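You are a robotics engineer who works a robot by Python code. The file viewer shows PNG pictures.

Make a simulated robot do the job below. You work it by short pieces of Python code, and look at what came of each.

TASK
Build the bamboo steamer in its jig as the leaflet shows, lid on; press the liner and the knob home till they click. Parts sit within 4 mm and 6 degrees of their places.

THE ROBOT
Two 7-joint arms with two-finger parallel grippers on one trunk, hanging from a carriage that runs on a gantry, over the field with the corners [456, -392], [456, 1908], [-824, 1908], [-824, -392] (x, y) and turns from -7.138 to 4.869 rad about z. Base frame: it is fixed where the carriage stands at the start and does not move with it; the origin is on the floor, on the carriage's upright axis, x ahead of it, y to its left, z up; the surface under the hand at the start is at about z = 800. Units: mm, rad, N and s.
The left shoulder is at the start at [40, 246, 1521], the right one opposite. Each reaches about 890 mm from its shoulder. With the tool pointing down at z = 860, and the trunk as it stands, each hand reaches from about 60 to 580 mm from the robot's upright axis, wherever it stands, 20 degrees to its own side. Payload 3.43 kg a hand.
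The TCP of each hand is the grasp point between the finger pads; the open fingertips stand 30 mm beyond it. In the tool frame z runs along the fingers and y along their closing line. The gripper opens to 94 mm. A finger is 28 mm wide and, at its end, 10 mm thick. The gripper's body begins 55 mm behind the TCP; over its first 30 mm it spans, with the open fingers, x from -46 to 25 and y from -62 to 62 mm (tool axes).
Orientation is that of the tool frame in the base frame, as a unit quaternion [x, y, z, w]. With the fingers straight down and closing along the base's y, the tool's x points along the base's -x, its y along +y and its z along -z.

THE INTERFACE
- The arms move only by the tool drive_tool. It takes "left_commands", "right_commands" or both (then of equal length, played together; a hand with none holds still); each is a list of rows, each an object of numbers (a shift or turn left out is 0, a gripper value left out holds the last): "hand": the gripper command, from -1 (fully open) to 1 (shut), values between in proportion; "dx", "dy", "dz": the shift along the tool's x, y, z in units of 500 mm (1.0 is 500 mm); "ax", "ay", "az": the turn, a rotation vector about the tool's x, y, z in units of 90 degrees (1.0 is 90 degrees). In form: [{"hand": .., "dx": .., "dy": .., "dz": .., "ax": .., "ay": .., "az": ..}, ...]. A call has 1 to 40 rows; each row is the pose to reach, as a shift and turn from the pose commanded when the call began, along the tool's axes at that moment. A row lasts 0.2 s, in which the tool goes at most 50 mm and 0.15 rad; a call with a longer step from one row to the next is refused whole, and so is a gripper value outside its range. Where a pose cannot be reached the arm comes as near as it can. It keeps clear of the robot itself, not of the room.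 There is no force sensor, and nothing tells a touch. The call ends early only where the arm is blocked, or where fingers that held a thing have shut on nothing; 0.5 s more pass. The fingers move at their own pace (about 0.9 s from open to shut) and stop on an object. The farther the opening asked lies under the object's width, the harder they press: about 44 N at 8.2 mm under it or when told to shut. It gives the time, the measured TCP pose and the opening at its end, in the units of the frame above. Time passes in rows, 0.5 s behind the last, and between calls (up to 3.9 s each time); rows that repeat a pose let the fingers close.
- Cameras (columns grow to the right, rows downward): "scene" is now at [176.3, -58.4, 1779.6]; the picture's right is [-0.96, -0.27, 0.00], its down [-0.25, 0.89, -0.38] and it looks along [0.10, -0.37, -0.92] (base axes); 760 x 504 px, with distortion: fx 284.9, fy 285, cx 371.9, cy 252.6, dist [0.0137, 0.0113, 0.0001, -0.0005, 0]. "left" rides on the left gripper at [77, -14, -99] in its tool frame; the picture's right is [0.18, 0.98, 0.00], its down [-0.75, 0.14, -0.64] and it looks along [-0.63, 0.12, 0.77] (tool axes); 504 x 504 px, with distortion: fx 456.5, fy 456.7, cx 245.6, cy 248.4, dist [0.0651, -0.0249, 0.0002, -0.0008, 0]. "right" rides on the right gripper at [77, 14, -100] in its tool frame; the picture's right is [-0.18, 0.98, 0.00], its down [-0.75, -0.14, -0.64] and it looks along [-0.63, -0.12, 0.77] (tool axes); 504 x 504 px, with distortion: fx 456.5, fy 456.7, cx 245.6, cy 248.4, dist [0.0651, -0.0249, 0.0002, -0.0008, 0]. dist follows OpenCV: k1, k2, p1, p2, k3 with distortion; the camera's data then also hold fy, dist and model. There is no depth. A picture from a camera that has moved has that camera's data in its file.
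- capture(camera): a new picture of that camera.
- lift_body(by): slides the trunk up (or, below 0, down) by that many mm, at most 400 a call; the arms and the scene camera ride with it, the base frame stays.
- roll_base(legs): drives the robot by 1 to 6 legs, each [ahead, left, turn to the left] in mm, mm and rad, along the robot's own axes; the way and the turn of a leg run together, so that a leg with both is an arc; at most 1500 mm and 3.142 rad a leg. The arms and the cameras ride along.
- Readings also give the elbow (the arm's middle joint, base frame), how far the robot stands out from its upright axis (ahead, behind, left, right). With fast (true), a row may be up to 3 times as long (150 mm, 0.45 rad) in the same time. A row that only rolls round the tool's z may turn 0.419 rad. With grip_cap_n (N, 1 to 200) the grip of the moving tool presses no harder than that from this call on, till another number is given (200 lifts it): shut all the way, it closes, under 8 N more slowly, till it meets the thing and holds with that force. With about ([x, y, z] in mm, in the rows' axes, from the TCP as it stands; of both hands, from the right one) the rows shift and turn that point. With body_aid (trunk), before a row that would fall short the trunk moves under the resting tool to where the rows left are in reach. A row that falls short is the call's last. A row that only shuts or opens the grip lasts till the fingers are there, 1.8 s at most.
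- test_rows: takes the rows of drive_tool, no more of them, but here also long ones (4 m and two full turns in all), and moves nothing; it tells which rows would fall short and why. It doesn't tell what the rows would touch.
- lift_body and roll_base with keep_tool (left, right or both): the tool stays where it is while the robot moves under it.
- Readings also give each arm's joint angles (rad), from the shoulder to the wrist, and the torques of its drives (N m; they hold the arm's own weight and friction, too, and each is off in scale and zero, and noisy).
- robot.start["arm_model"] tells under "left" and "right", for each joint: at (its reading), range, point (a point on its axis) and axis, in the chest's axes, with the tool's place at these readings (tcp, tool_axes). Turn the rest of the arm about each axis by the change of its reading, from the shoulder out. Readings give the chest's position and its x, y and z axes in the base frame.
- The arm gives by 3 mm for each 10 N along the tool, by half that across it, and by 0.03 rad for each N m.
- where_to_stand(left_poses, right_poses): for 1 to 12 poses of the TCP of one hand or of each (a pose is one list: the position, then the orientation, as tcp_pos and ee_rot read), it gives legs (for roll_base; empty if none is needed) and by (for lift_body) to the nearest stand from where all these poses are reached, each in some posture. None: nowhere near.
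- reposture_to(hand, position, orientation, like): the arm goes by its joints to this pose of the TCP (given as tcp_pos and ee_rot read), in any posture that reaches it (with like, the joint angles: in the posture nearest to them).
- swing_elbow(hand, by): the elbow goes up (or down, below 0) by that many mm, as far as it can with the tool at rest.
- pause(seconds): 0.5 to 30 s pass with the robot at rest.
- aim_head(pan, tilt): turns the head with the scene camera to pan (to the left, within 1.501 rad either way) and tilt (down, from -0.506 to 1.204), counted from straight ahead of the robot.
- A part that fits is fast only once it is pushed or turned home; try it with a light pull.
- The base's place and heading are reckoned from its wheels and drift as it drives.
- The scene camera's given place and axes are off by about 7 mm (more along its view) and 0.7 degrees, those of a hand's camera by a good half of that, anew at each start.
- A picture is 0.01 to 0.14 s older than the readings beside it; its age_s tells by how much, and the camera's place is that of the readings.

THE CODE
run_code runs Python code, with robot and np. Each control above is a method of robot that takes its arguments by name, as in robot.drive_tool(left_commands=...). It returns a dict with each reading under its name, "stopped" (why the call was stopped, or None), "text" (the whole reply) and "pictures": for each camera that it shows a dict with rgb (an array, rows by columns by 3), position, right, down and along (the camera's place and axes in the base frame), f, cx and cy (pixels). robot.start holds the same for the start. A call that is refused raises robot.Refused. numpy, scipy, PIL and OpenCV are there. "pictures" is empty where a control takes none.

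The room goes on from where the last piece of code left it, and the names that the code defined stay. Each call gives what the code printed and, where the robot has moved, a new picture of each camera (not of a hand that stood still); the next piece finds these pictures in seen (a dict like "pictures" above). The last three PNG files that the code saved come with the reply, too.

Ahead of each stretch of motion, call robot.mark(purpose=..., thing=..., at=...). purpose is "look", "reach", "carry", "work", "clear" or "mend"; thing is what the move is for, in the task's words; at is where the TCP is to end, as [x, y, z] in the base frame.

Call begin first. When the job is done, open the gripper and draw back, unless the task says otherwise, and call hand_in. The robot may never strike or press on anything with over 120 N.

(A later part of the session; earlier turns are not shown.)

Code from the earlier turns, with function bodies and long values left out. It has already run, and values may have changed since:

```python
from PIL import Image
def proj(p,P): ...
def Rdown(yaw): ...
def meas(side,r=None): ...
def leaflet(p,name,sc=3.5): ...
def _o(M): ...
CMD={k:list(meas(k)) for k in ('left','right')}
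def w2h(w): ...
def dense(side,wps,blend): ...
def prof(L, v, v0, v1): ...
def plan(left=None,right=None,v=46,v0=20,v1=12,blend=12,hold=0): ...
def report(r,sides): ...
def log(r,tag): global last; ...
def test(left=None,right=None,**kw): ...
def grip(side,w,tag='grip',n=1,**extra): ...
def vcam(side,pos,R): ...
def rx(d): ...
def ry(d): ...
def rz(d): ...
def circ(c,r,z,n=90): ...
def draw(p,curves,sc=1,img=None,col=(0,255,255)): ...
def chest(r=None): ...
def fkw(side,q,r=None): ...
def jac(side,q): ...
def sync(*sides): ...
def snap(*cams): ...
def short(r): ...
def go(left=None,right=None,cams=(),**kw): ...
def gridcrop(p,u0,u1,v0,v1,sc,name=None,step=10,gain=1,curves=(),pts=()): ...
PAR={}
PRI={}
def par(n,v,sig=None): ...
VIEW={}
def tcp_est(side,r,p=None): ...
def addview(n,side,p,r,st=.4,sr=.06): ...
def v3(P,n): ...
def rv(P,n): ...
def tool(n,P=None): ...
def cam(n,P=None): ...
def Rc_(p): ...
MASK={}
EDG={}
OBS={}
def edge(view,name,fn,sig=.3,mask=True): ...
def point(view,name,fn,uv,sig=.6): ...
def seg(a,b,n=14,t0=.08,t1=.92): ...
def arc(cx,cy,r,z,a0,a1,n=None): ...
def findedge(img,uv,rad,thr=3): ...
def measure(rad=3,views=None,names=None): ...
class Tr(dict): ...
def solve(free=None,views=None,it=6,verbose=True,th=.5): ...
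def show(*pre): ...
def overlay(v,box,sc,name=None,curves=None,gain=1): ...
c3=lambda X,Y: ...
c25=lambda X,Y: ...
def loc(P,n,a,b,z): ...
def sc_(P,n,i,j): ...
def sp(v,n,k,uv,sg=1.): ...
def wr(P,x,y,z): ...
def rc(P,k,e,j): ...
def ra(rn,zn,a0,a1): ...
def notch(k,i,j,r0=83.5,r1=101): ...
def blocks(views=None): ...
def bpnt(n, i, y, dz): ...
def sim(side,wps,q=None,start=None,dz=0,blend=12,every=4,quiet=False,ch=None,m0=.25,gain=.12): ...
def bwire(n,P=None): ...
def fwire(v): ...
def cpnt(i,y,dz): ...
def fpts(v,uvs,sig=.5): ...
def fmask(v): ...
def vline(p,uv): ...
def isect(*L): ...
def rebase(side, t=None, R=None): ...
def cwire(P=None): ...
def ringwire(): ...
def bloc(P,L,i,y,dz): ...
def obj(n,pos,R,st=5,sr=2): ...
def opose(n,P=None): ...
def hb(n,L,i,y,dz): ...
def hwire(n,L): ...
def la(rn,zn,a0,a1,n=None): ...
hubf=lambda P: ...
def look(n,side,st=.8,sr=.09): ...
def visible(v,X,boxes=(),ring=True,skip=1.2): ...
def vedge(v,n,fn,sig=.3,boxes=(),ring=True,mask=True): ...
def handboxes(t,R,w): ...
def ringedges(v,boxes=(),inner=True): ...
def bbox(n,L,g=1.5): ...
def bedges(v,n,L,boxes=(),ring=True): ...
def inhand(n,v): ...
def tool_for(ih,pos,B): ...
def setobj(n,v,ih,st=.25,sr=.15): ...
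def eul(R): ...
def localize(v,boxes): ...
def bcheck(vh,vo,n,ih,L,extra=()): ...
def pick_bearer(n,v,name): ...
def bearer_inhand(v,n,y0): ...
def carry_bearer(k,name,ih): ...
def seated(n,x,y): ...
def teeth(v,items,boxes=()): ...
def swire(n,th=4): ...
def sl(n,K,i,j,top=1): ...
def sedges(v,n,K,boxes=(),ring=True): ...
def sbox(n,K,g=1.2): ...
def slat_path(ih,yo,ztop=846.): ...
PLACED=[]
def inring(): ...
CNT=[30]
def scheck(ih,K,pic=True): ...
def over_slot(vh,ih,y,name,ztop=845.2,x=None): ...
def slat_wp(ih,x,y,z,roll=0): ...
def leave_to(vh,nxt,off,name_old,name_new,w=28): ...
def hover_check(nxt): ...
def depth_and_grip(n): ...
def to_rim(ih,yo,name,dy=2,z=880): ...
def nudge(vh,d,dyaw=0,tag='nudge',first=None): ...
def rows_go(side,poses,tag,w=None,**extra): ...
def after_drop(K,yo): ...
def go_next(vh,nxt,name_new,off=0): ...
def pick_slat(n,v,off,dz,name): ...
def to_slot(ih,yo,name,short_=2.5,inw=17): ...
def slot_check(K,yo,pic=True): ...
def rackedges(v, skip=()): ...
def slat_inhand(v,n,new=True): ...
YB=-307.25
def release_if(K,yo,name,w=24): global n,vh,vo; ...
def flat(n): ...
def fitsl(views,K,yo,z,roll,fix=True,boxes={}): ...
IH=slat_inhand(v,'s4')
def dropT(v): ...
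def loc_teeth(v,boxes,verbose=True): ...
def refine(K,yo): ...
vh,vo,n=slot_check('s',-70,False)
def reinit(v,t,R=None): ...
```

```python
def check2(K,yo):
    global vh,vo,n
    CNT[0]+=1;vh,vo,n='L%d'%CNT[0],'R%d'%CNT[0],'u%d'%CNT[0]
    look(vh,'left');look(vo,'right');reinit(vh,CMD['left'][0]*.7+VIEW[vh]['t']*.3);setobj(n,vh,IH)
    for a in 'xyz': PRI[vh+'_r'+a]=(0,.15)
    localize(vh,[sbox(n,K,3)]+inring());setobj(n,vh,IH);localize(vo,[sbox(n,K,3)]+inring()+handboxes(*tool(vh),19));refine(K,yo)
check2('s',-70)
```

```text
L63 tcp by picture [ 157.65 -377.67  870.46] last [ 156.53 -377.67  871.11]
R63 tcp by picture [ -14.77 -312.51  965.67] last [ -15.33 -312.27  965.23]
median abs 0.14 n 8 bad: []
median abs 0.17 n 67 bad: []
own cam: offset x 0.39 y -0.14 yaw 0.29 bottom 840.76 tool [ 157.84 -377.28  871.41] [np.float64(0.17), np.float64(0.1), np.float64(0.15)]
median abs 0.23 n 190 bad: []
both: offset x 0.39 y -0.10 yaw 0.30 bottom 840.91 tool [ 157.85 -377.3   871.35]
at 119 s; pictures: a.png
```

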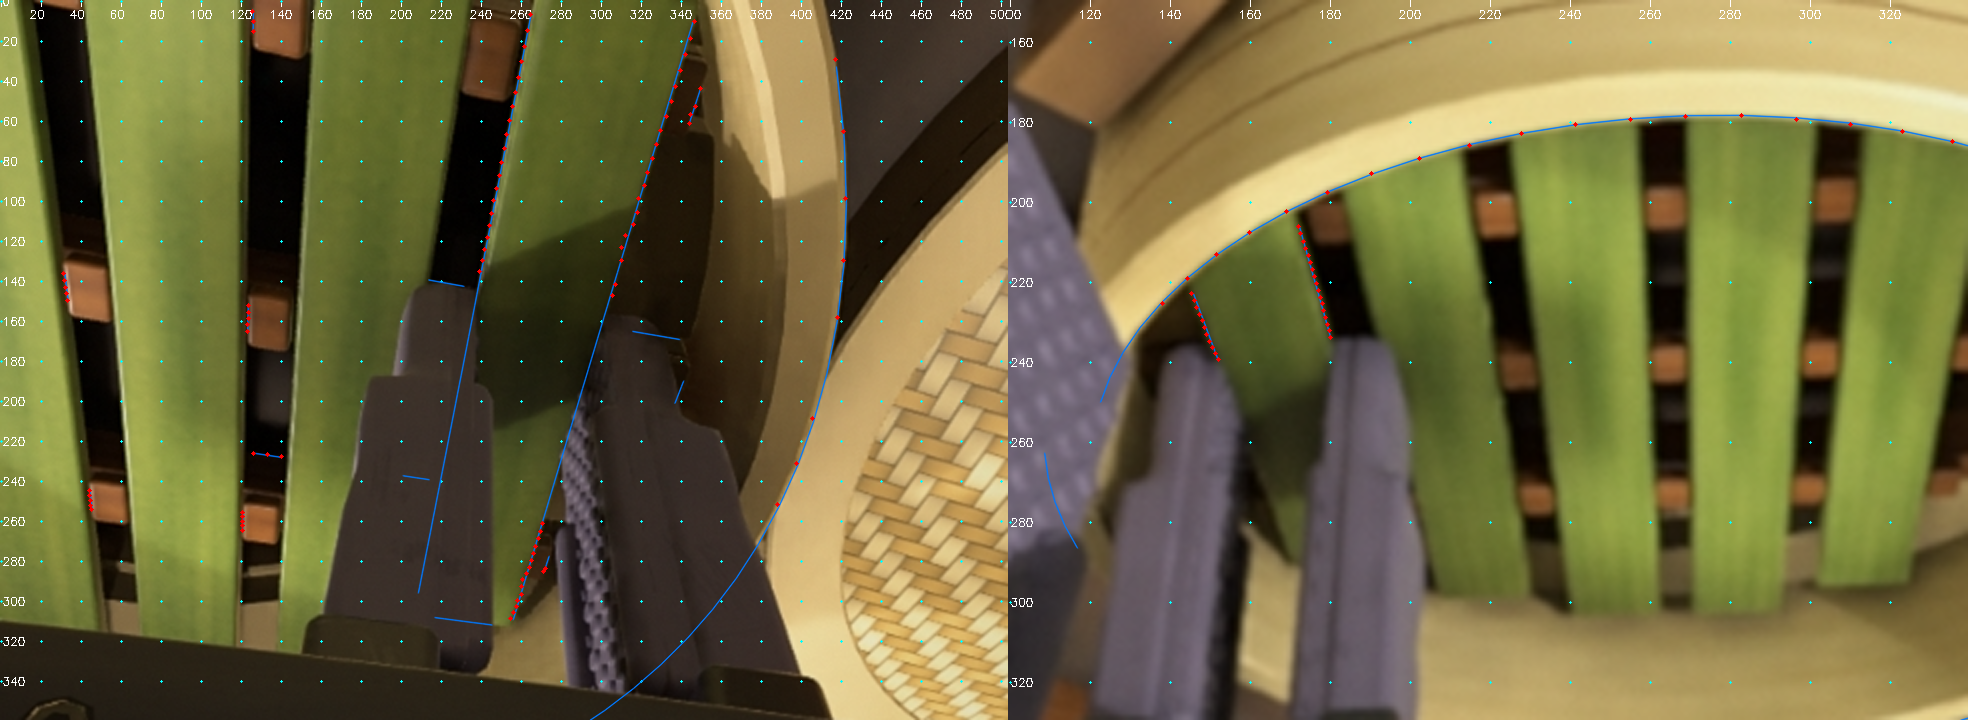

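```python
rebase('left',*tool(vh));robot.mark(purpose='clear',thing='the first short slat',at=(CMD['left'][0]+[0,0,50]).tolist());grip('left',24,tag='release')
```

```text
left tcp [ 157.5 -377.5  871. ] err [-0.3 -0.2 -0.4] rot err deg [ 0.06  0.03 -0.14] w 23.5 
   q [0.41, 0.307, -0.929, 1.168, -0.976, -0.942, 0.19] tau [12.84, -1.19, 4.04, 3.96, -0.54, -0.13, 0.01] elbow [371.7, -178.3, 1225.4]
t 119.8 chest [50.7, 16.6, 1520.6] stopped None
LOG 69 release []
at 120 s; pictures: scene, left
```

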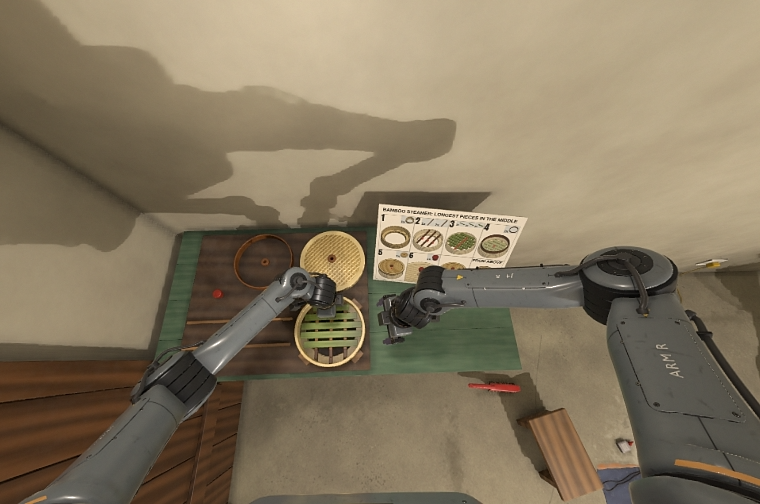

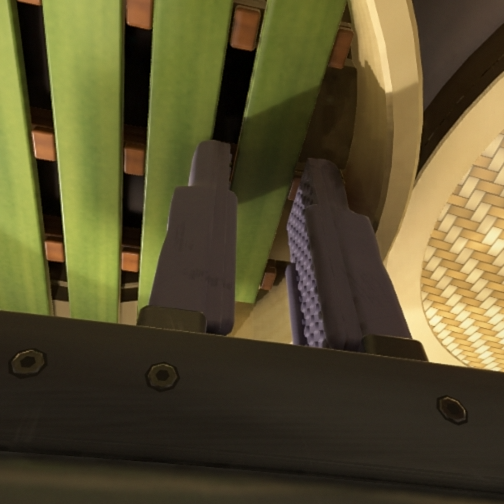

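```python
def after_drop(K,yo):
    CNT[0]+=1;vh,vo,n='L%d'%CNT[0],'R%d'%CNT[0],'u%d'%CNT[0]
    look(vh,'left');look(vo,'right');reinit(vh,CMD['left'][0]);obj(n,[PAR['rg_x'],YB+yo,838.8],rz(-90),1.5,.5);PRI[n+'_rx']=(0,4)
    localize(vh,[sbox(n,K,3)]+inring());loc_teeth(vh,[sbox(n,K,0)]+[sbox(a,K_,0) for a,K_ in PLACED]);localize(vo,[sbox(n,K,3)]+inring()+handboxes(*tool(vh),24))
    sedges(vh,n,K);sedges(vo,n,K,handboxes(*tool(vh),24))
    for rad in (4,2): measure(rad,[vh,vo],[n]);solve(free=[n+'_'],views=[vh,vo],th=1.2,verbose=rad==2)
    print('slat',opose(n)[0],eul(opose(n)[1]@rz(90)),'tool',tool(vh)[0])
    A_=gridcrop(cam(vh),130,420,0,330,3,step=50,gain=1.6);B_=gridcrop(cam(vo),*((110,290) if yo<0 else (240,420)),150,315,6,step=50,gain=1.3);Image.fromarray(np.hstack([A_,B_])).save('a.png')
    return vh,vo,n
vh,vo,n=after_drop('s',-70)
```

```text
L64 tcp by picture [ 157.77 -377.61  870.53] last [ 156.5  -377.67  871.11]
R64 tcp by picture [ -14.78 -312.51  965.66] last [ -15.46 -312.27  965.23]
median abs 0.15 n 7 bad: []
median abs 0.18 n 67 bad: []
median abs 0.24 n 212 bad: []
slat [ 159.34 -377.21  840.13] [ 0.09 -0.22 -0.23] tool [ 157.91 -377.28  871.29]
at 120 s; pictures: a.png
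```

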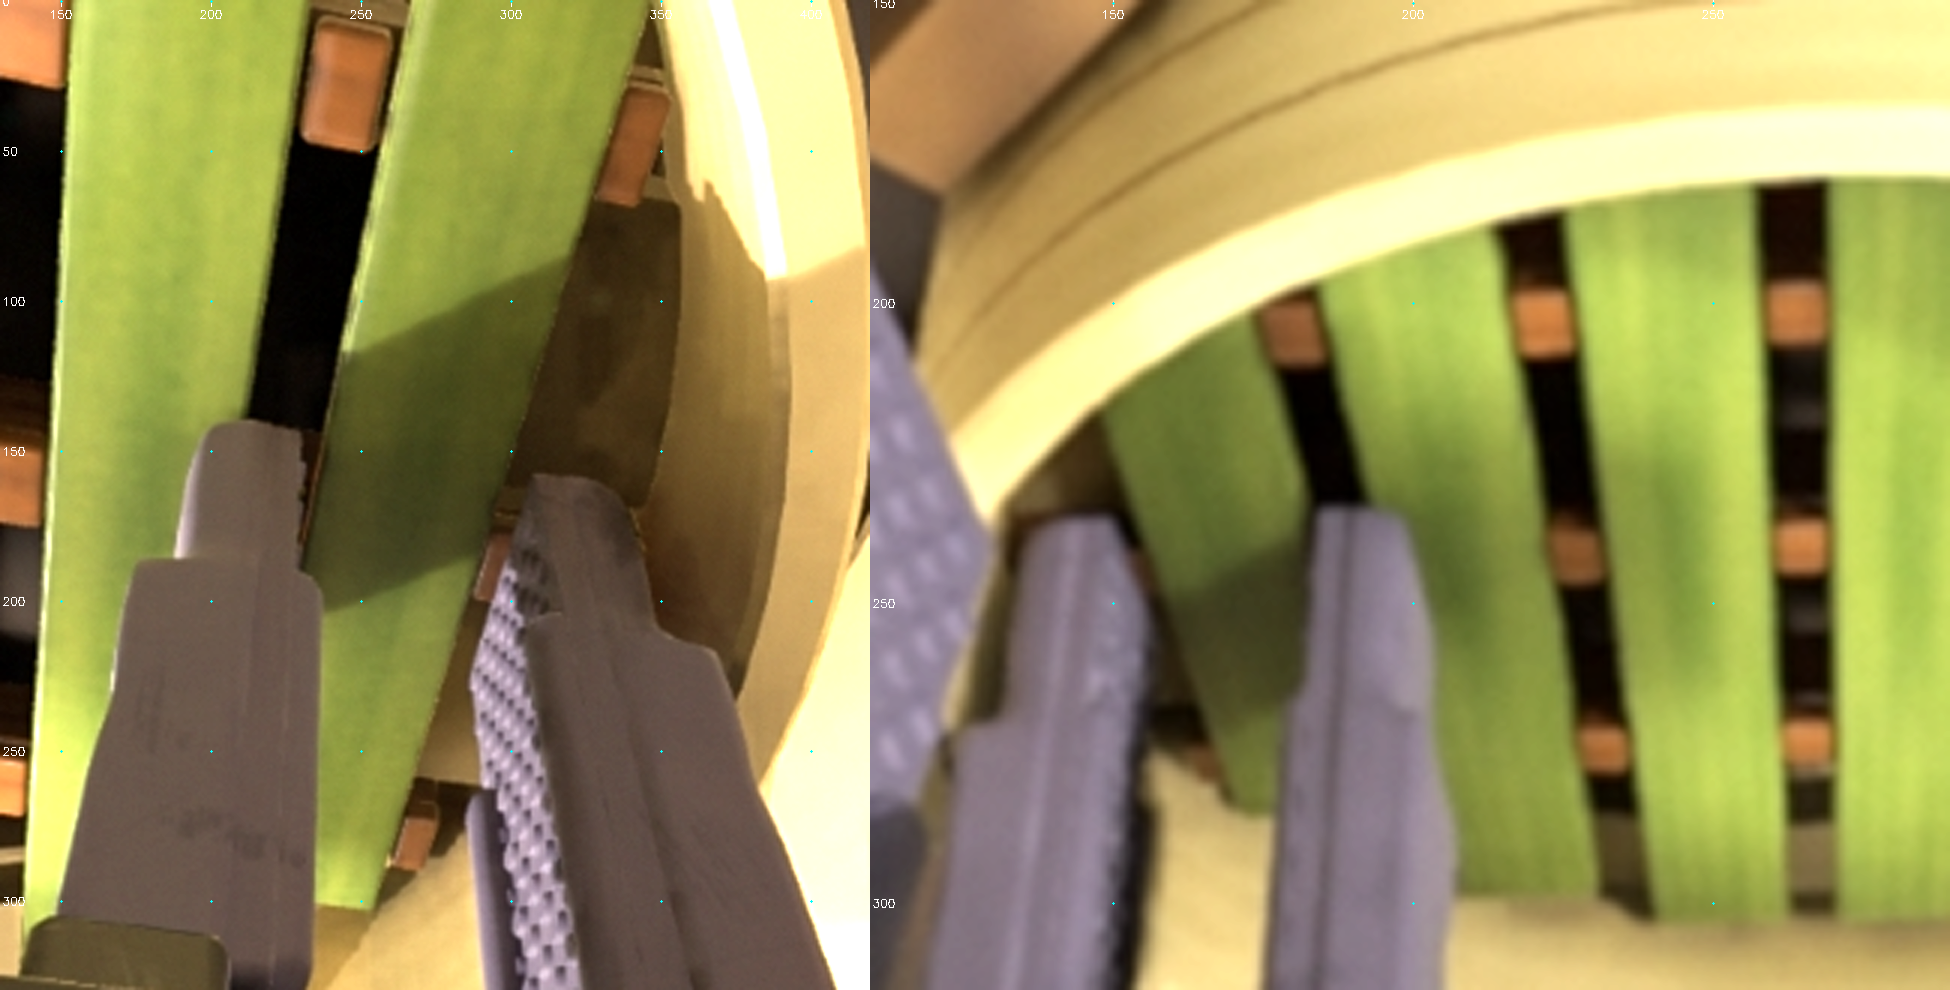

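```python
PLACED.append((n,'s'))
go_next(vh,'s5','the last short slat')
```

```text
worst margin 0.20 j5 err 0.0 smin 0.085 [-0.1   0.64 -0.2   1.31 -0.94 -0.79  1.12] elbow [ 494.  -37. 1244.]
left tcp [ 458.4 -312.4  861.4] err [ 0.3 -2.2  0.4] rot err deg [ 0.16  0.   -0.32] w 26.9 
   q [-0.089, 0.642, -0.202, 1.302, -0.948, -0.796, 1.11] tau [5.27, 11.1, 4.29, 4.18, -0.42, -0.16, -0.09] elbow [494.3, -40.2, 1241.2]
t 123.7 chest [50.8, 16.6, 1520.6] stopped None
LOG 70 hover s5 []
at 124 s; pictures: scene, left
```

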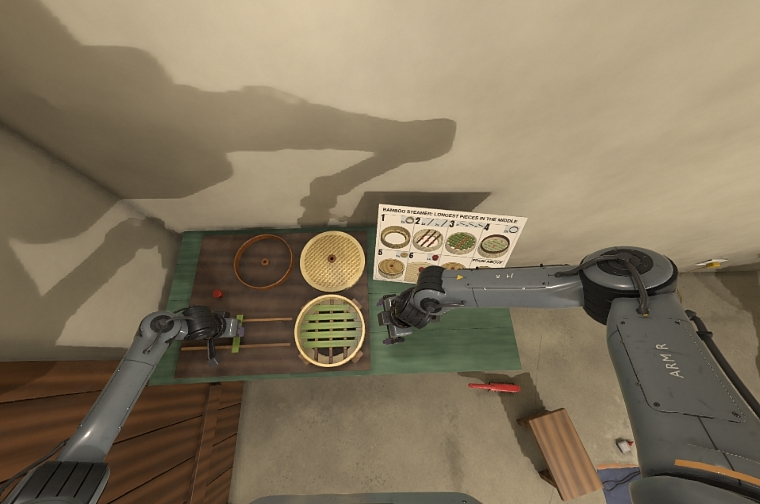

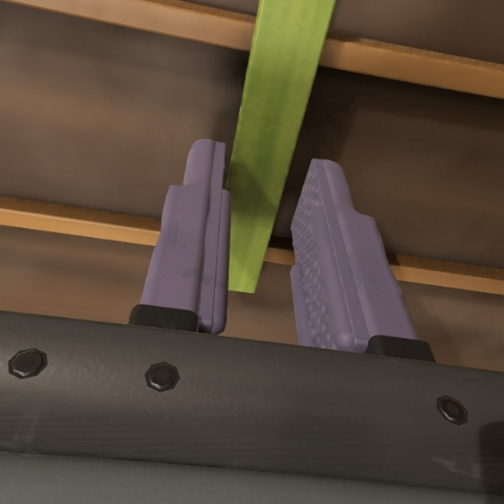

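```python
vh,vo=hover_check('s5')
```

```text
L65 tcp by picture [ 458.85 -312.51  860.5 ] last [ 458.03 -312.26  860.96]
median abs 0.2 n 46 bad: []
L65_tx=-0.00(0.09)  L65_rx=-0.00(0.09)  L65_ty=0.33(0.09)  L65_ry=-0.07(0.07)  L65_tz=0.38(0.19)  L65_rz=-0.00(0.05)
tool [ 458.84 -312.19  860.89] [ 0.14 -0.07 -0.27] slat 458.10068187643816 -310.2150956495454
R65 tcp by picture [ -14.78 -312.52  965.66] last [ -15.36 -312.32  965.23]
median abs 0.15 n 84 bad: []
R65 A [ 113.   -306.18  822.75] yaw 0.00 sy 0.17
R65 M [ 157.05 -306.69  822.75] yaw 0.11 sy 0.20
R65 C [ 202.3  -307.51  822.75] yaw 0.01 sy 0.19
at 124 s; pictures: a.png
```

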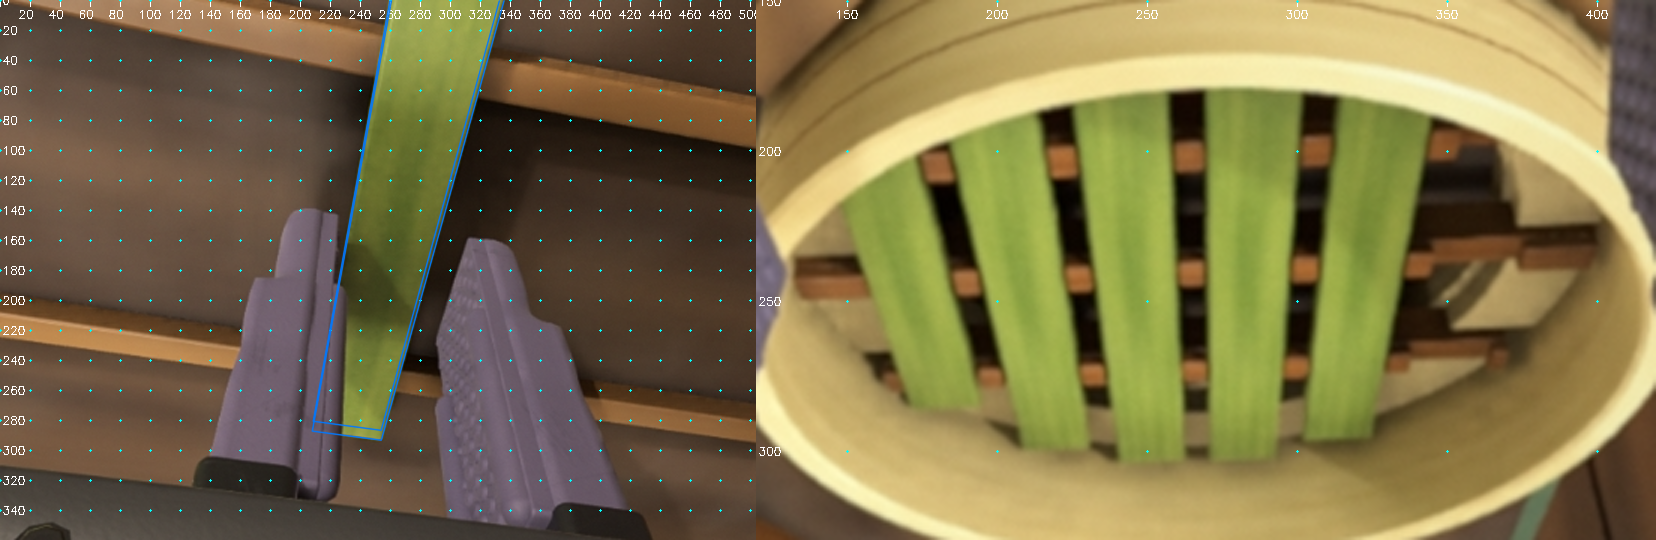

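```python
pick_slat('s5',vh,-.5,2.1,'the last short slat')
```

```text
left tcp [ 459.9 -311.4  851.3] err [ 1.8 -0.7 -0.4] rot err deg [0.08 0.08 0.24] w 26.9 
   q [-0.082, 0.634, -0.216, 1.269, -0.909, -0.784, 1.084] tau [5.94, 10.21, 4.15, 3.51, -0.4, -0.03, -0.12] elbow [494.3, -42.0, 1241.4]
t 124.4 chest [50.8, 16.6, 1520.6] stopped None
LOG 71 at s5 []
left tcp [ 457.4 -310.5  850.6] err [-0.7  0.2 -1.1] rot err deg [0.08 0.08 0.24] w 18.7 
   q [-0.082, 0.634, -0.218, 1.271, -0.909, -0.784, 1.086] tau [5.89, 11.38, 4.48, 3.57, -0.49, -0.08, -0.04] elbow [491.0, -40.5, 1243.4]
t 125.2 chest [50.7, 16.6, 1520.6] stopped None
LOG 72 grip s5 []
at 125 s; pictures: scene, left
```

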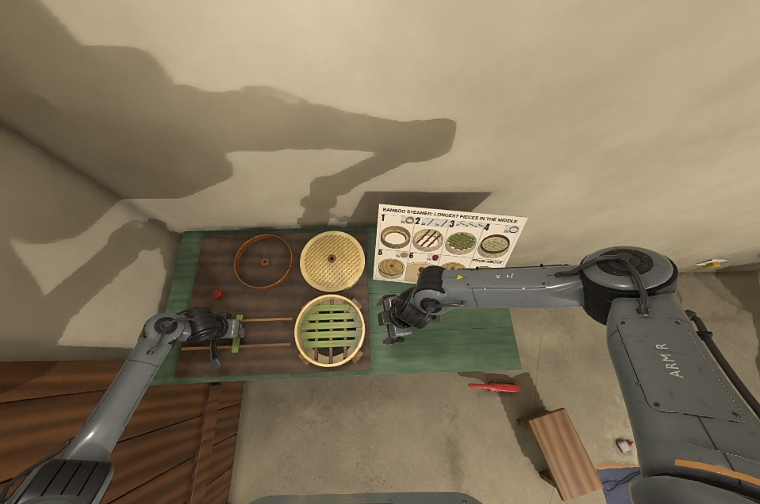

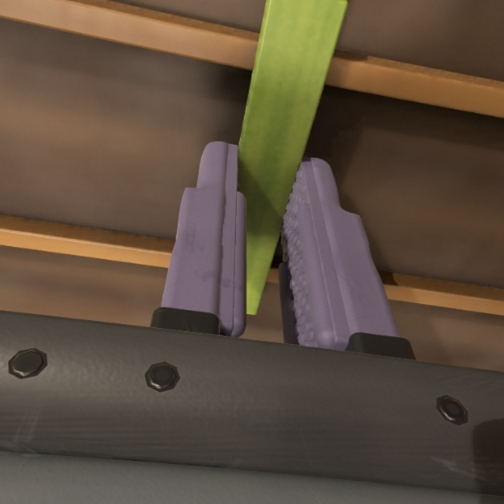

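```python
CNT[0]+=1;v='L%d'%CNT[0];IH=slat_inhand(v,'s5');print(tool(v)[0],eul(tool(v)[1]@Rdown(0).T))
rebase('left',*tool(v))
p0=CMD['left'][0];yo=70;sg=1;pe,R_=tool_for(IH,[PAR['rg_x']+.3,YB+yo-sg*2.5,847.5],rz(-90));X,Y,Z=pe;Yi=YB+yo-sg*17
W=[(p0+[0,0,40],),([p0[0]-40,p0[1],927],Rdown(-3)),([X+3,Yi,925],R_),([X,Yi,905],),([X,Yi,Z+9],),(pe,)]
sim('left',W,quiet=True,blend=5)
```

```text
L66 tcp by picture [ 458.97 -310.03  850.66] last [ 457.65 -311.2   851.01]
median abs 0.18 n 18 bad: []
L66_tx=-0.01(0.80)  L66_rx=-0.00(0.09)  L66_ty=-0.25(0.10)  L66_ry=-0.04(0.07)  L66_tz=0.22(0.22)  L66_rz=0.04(0.06)
in hand [-0.    0.07 27.  ] [-0.15  0.16  0.14] slat [ 459.11 -310.21  823.87]
[ 458.96 -310.27  850.87] [ 0.13 -0.16  0.23]
  worst margin 0.22 j5 err 0.0 smin 0.060 [ 0.16  0.48 -1.02  1.58 -0.89 -1.08  0.32] elbow [ 427.  -98. 1214.]
at 125 s; pictures: b.png
```

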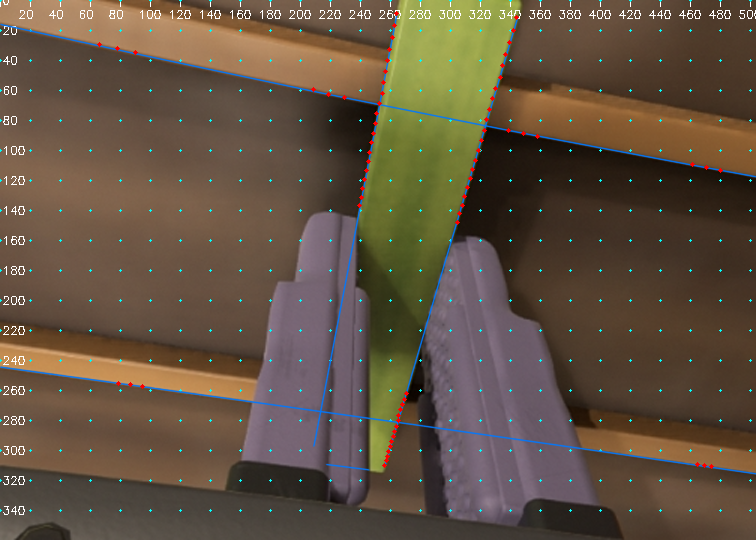

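```python
to_slot((IH[0]+[.6,0,0],IH[1]),70,'the last short slat',short_=2.0)
```

```text
worst margin 0.22 j5 err 0.0 smin 0.060 [ 0.16  0.48 -1.02  1.58 -0.89 -1.08  0.32] elbow [ 427.  -98. 1214.]
[[ 199. -262.  925.]
 [ 175. -257.  925.]
 [ 159. -254.  913.]
 [ 158. -254.  890.]
 [ 158. -248.  880.]
 [ 158. -242.  877.]
 [ 158. -239.  874.]]
left tcp [ 157.1 -239.4  875.5] err [-0.6 -0.3  1. ] rot err deg [-0.07  0.49 -0.09] w 18.7 
   q [0.148, 0.478, -1.012, 1.58, -0.874, -1.073, 0.302] tau [6.81, 1.35, 3.09, 5.25, -0.47, -0.03, -0.05] elbow [428.8, -95.0, 1214.6]
t 129.3 chest [50.7, 16.0, 1521.6] stopped None
LOG 73 the last short slat near slot []
at 129 s; pictures: scene, left
```

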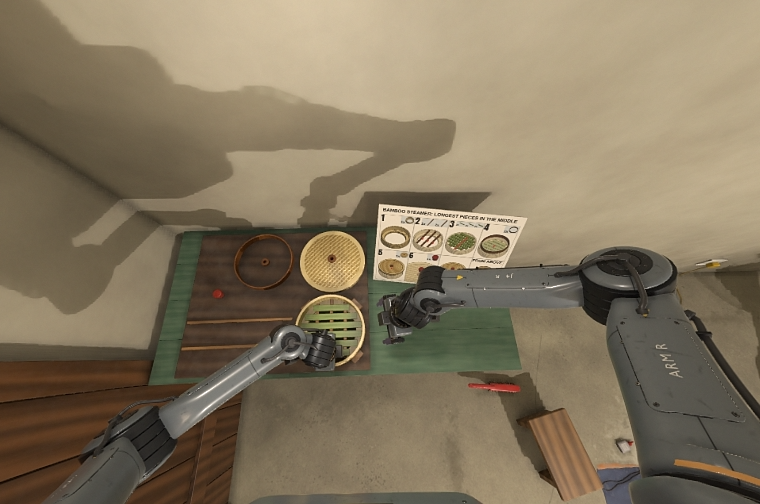

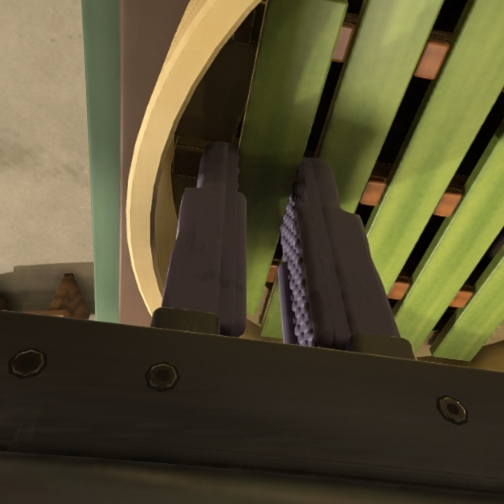

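```python
vh,vo,n=slot_check('s',70,False);refine('s',70)
```

```text
L67 tcp by picture [ 156.97 -237.53  874.52] last [ 156.36 -239.39  875.34]
R67 tcp by picture [ -14.77 -312.4   965.67] last [ -15.34 -312.56  965.48]
median abs 0.1 n 8 bad: []
median abs 0.08 n 46 bad: []
by own cam [ 156.88 -238.29  847.42] [-0.05  0.42 -0.1 ]
median abs 0.17 n 141 bad: []
both [ 156.88 -238.21  847.56] [0.01 0.41 0.02] tool [ 156.78 -238.07  874.09] [-0.21  0.28 -0.25] cmd [ 157.68 -239.1   874.5 ] sig [np.float64(0.47), np.float64(0.1), np.float64(0.44)]
L67 A [ 113.   -307.24  822.75] yaw 0.00 sy 0.13
L67 M [ 157.7  -307.39  822.75] yaw -0.00 sy 0.10
L67 C [ 203.21 -306.16  822.75] yaw 0.02 sy 0.09
offset x -1.17 y -0.96 yaw 0.02 bottom 843.56
own cam: offset x -1.61 y -0.91 yaw 0.01 bottom 842.87 tool [ 156.59 -237.99  873.87] [np.float64(0.38), np.float64(0.06), np.float64(0.16)]
median abs 0.2 n 171 bad: [('L67', 'FCtt2#0', 1.3)]
both: offset x -1.61 y -0.90 yaw 0.11 bottom 843.02 tool [ 156.55 -237.98  873.81]
at 129 s; pictures: a.png
```

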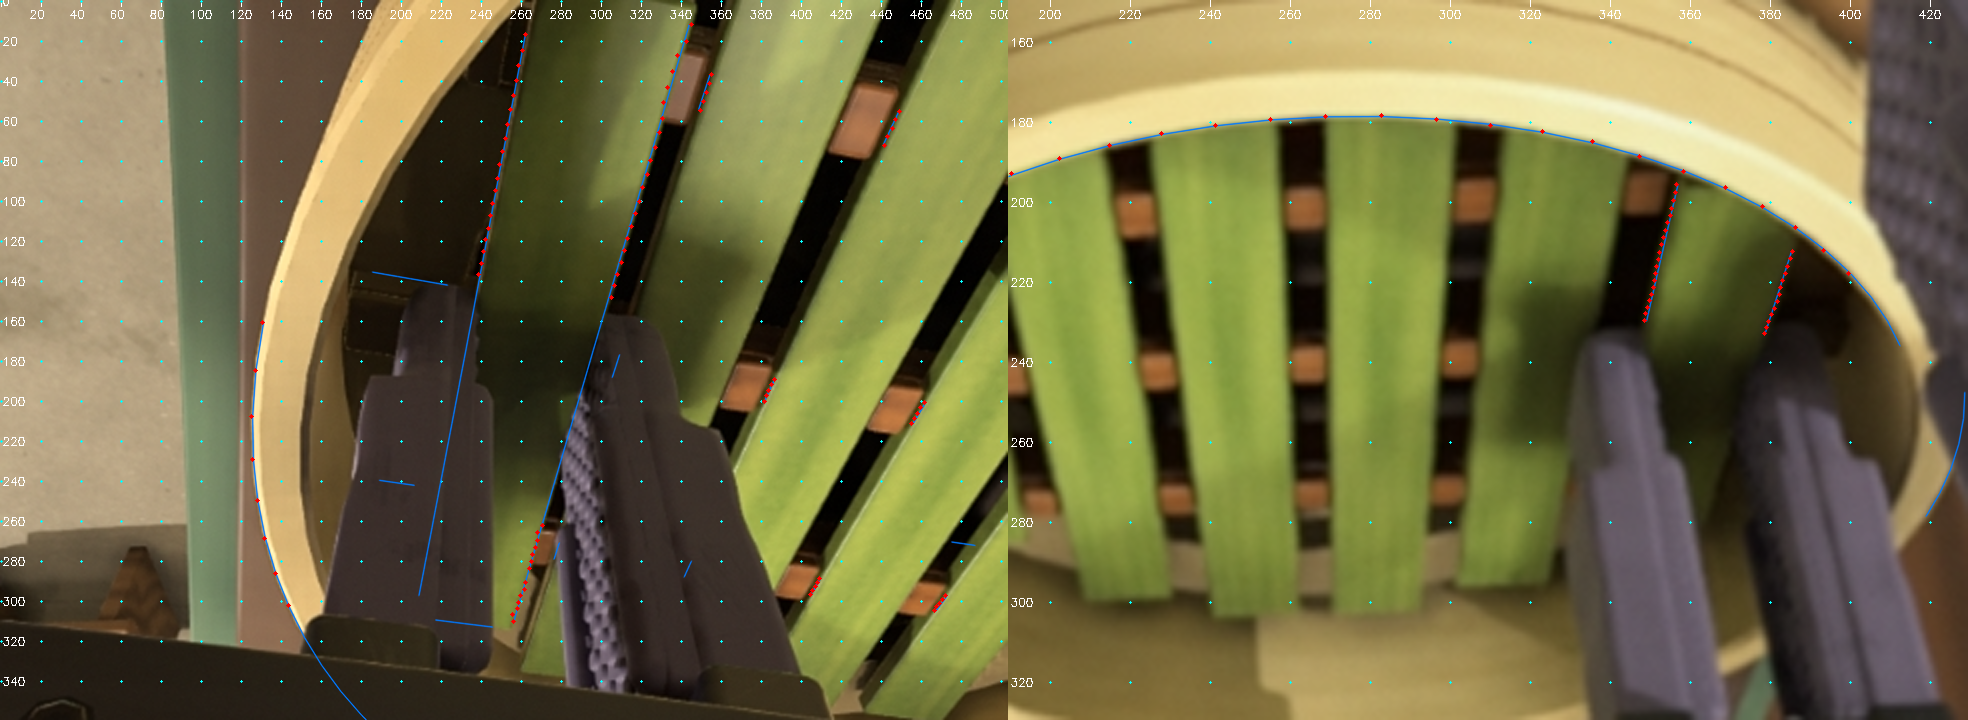

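```python
nudge(vh,[.9,1.45,-2.2],0,'s5 over slot')
```

```text
left tcp [ 158.  -238.7  872. ] err [ 0.6 -2.2  0.4] rot err deg [ 0.02  0.01 -0.08] w 18.7 
   q [0.148, 0.482, -1.019, 1.578, -0.862, -1.068, 0.295] tau [6.63, 1.0, 2.87, 5.16, -0.45, 0.0, -0.06] elbow [425.6, -93.6, 1212.9]
t 129.8 chest [50.8, 16.0, 1521.6] stopped None
LOG 74 s5 over slot []
at 130 s; pictures: scene
```

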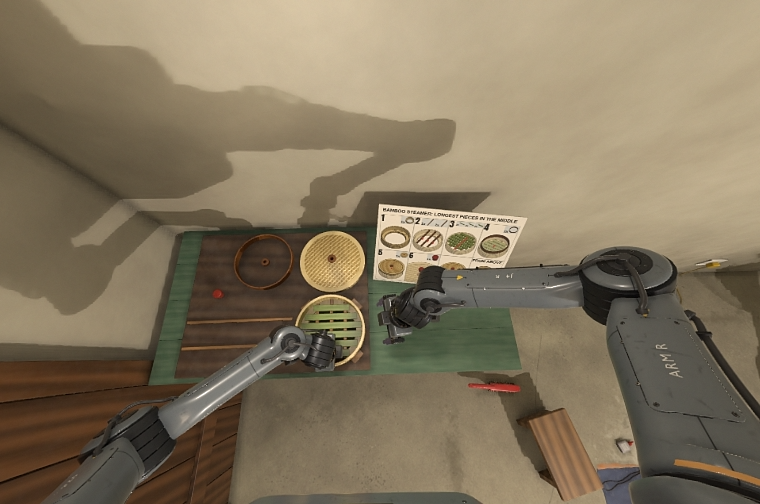

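```python
check2('s',70)
```

```text
L68 tcp by picture [ 157.08 -237.3   873.39] last [ 157.49 -238.42  872.65]
R68 tcp by picture [ -14.77 -312.41  965.67] last [ -15.27 -312.56  965.48]
median abs 0.1 n 9 bad: []
median abs 0.09 n 46 bad: []
own cam: offset x -0.29 y 0.12 yaw 0.05 bottom 840.85 tool [ 157.95 -236.98  871.84] [np.float64(0.21), np.float64(0.07), np.float64(0.21)]
median abs 0.21 n 165 bad: []
both: offset x -0.29 y 0.14 yaw 0.14 bottom 841.00 tool [ 157.89 -236.96  871.74]
at 130 s; pictures: a.png
```

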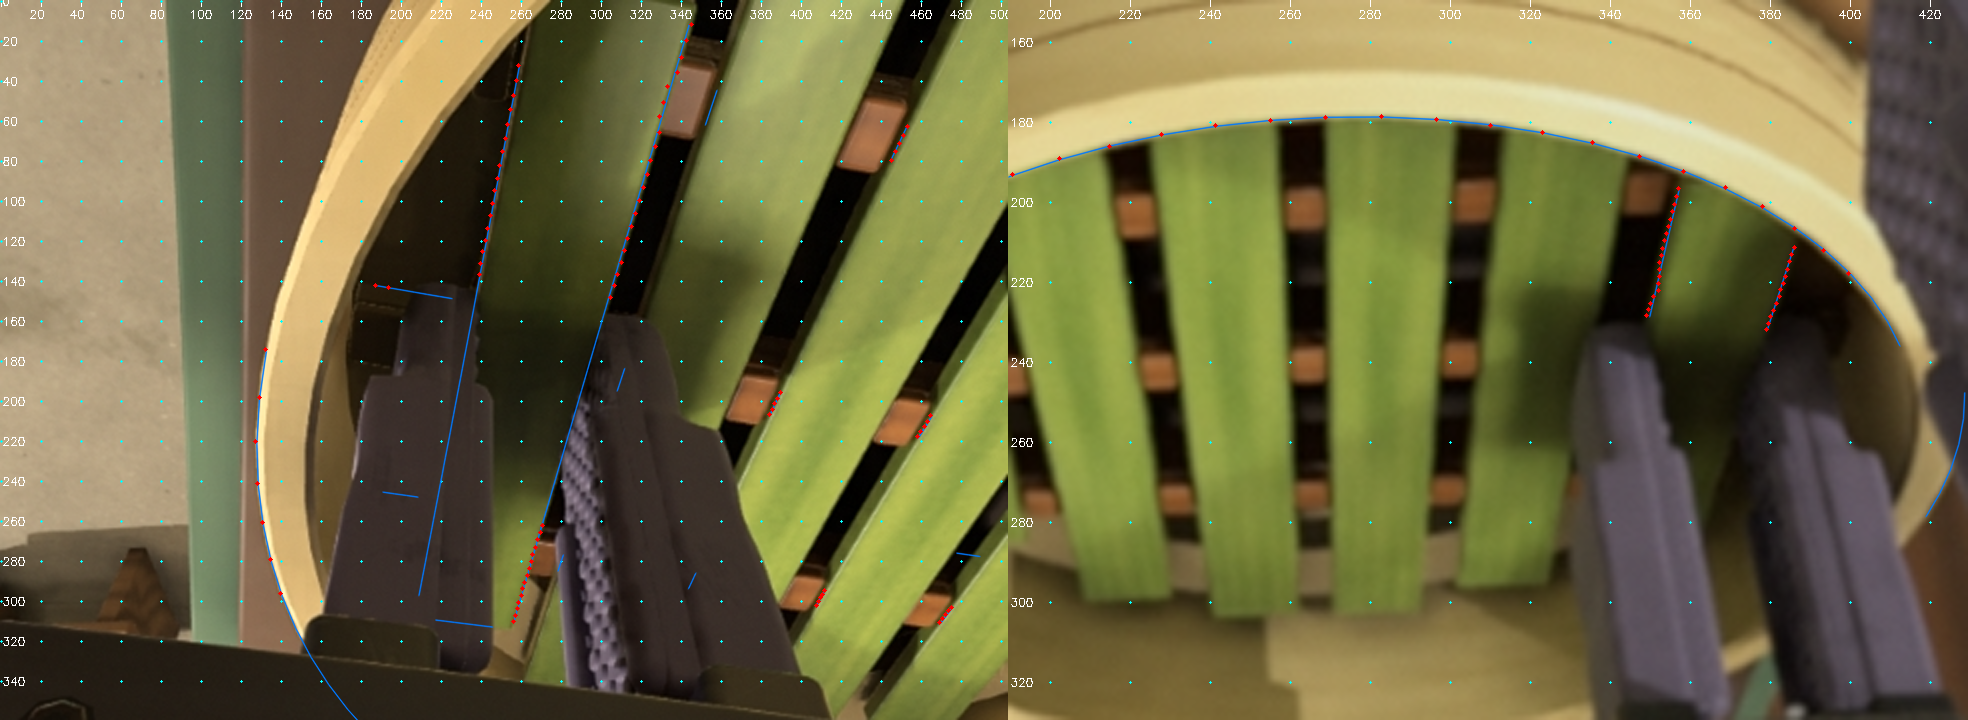

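```python
rebase('left',*tool(vh));robot.mark(purpose='clear',thing='the last short slat',at=(CMD['left'][0]+[0,0,50]).tolist());grip('left',24,tag='release')
```

```text
left tcp [ 158.  -239.   872.1] err [ 0.1 -2.   0.4] rot err deg [ 0.   -0.09 -0.11] w 23.7 
   q [0.148, 0.482, -1.018, 1.578, -0.862, -1.068, 0.295] tau [5.92, 0.68, 2.95, 5.33, -0.47, -0.1, -0.04] elbow [429.5, -95.2, 1214.9]
t 130.6 chest [50.7, 16.0, 1521.6] stopped None
LOG 75 release []
at 131 s; pictures: scene, left
```

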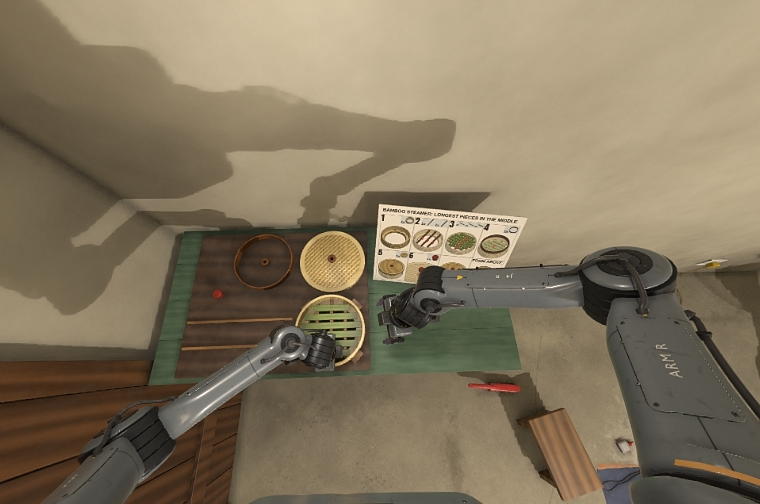

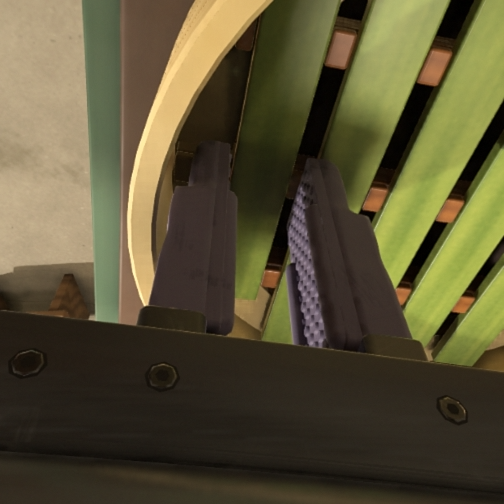

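```python
vh,vo,n=after_drop('s',70)
```

```text
L69 tcp by picture [ 157.07 -237.6   873.5 ] last [ 157.45 -238.81  872.76]
R69 tcp by picture [ -14.77 -312.52  965.67] last [ -15.39 -312.64  965.5 ]
median abs 0.18 n 6 bad: []
median abs 0.09 n 46 bad: []
median abs 0.27 n 180 bad: []
slat [ 157.61 -237.25  838.59] [ 0.93 -0.27  0.46] tool [ 157.57 -237.3   871.97]
at 131 s; pictures: a.png
```

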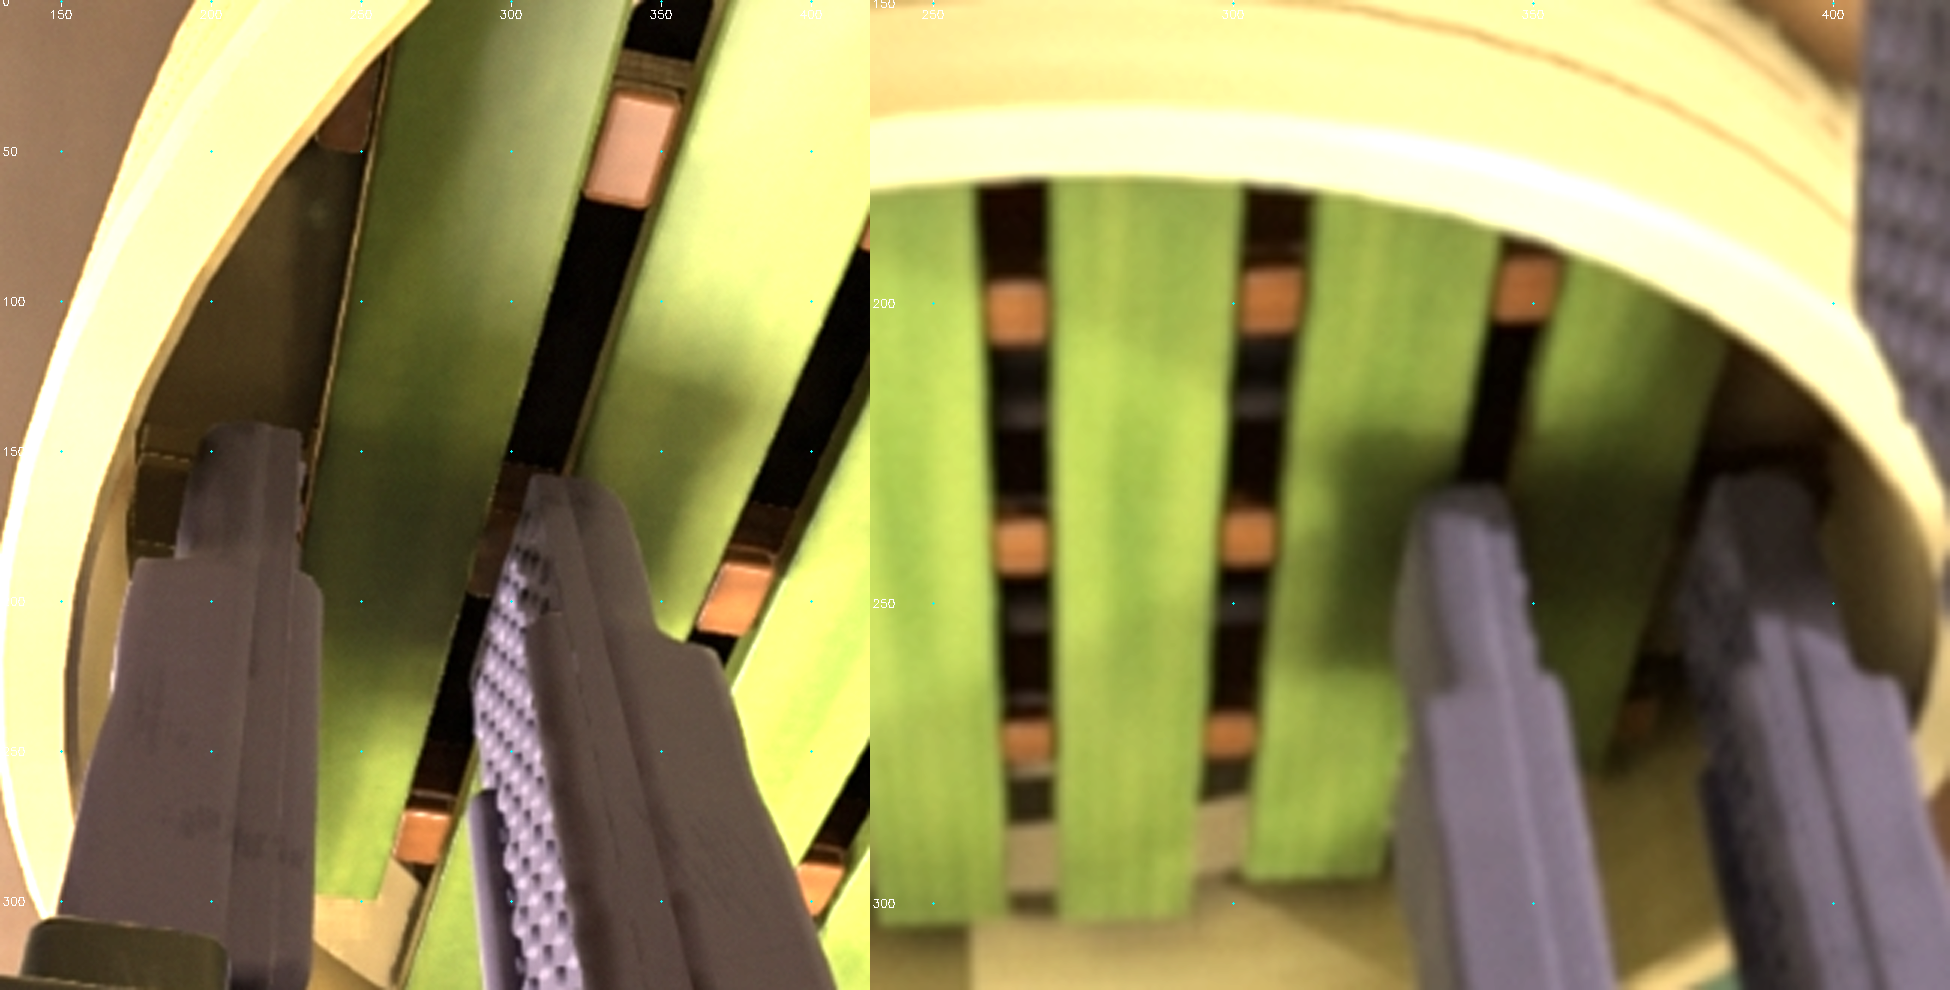

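```python
PLACED.append((n,'s'))
P_=arc(402,-548,99,832,0,360,36)
for v,V in VIEW.items():
    c=cam(v);d=(P_-c['position'])@c['along'];uv=proj(c,P_);ok=(d>0)&(uv.min(1)>0)&(uv.max(1)<503)
    if ok.any():
        M_=V.get('mask',MASK[V['side']]);ii=np.clip(uv.round().astype(int),0,503);ok&=M_[ii[:,1],ii[:,0]]==0
        if ok.sum()>2: print(v,ok.sum(),c['position'].round(),end=' | ')
S4=robot.capture(camera='scene')['pictures']['scene']
A_=gridcrop(S4,200,380,220,320,9,step=20,gain=1.5);Image.fromarray(A_).save('a.png')
B_=gridcrop(S4,370,535,200,290,9,step=200);Image.fromarray(B_).save('b.png')
```

```text
L2 4 [  31. -328. 1237.] | L4 5 [ 348. -123. 1114.] | R0 29 [ 172. -376. 1181.] | R8 5 [-119. -312. 1038.] | R9 5 [-118. -311. 1037.] | R10 5 [-118. -311. 1038.] | R11 5 [-118. -312. 1038.] | R12 5 [-118. -311. 1039.] | R13 5 [-118. -311. 1038.] | R14 5 [-118. -312. 1038.] | R15 5 [-118. -312. 1039.] | R31 5 [-118. -311. 1038.] | R32 5 [-118. -311. 1038.] | R33 5 [-118. -311. 1038.] | R34 5 [-118. -311. 1038.] | R35 5 [-118. -311. 1038.] | R36 5 [-118. -312. 1039.] | R39 5 [-118. -312. 1038.] | R40 5 [-118. -312. 1038.] | R41 5 [-118. -312. 1038.] | R42 5 [-118. -312. 1038.] | R43 5 [-118. -312. 1038.] | R44 5 [-118. -312. 1038.] | R45 5 [-118. -312. 1039.] | R47 5 [-118. -312. 1038.] | R48 5 [-118. -312. 1038.] | R49 5 [-118. -311. 1038.] | R50 5 [-118. -311. 1038.] | R51 5 [-118. -312. 1039.] | R52 5 [-118. -312. 1039.] | R54 5 [-118. -311. 1039.] | R55 5 [-119. -311. 1039.] | R56 5 [-118. -311. 1039.] | R57 5 [-119. -311. 1039.] | R58 5 [-118. -312. 1039.] | R60 5 [-118. -312. 1038.] | R61 5 [-118. -312. 1038.] | R62 5 [-118. -312. 1038.] | R63 5 [-118. -311. 1038.] | R64 5 [-118. -311. 1039.] | R65 5 [-118. -311. 1038.] | R67 5 [-118. -311. 1038.] | R68 5 [-118.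 -311. 1038.] | R69 5 [-118. -311. 1039.] |
at 131 s; pictures: a.png, b.png
```

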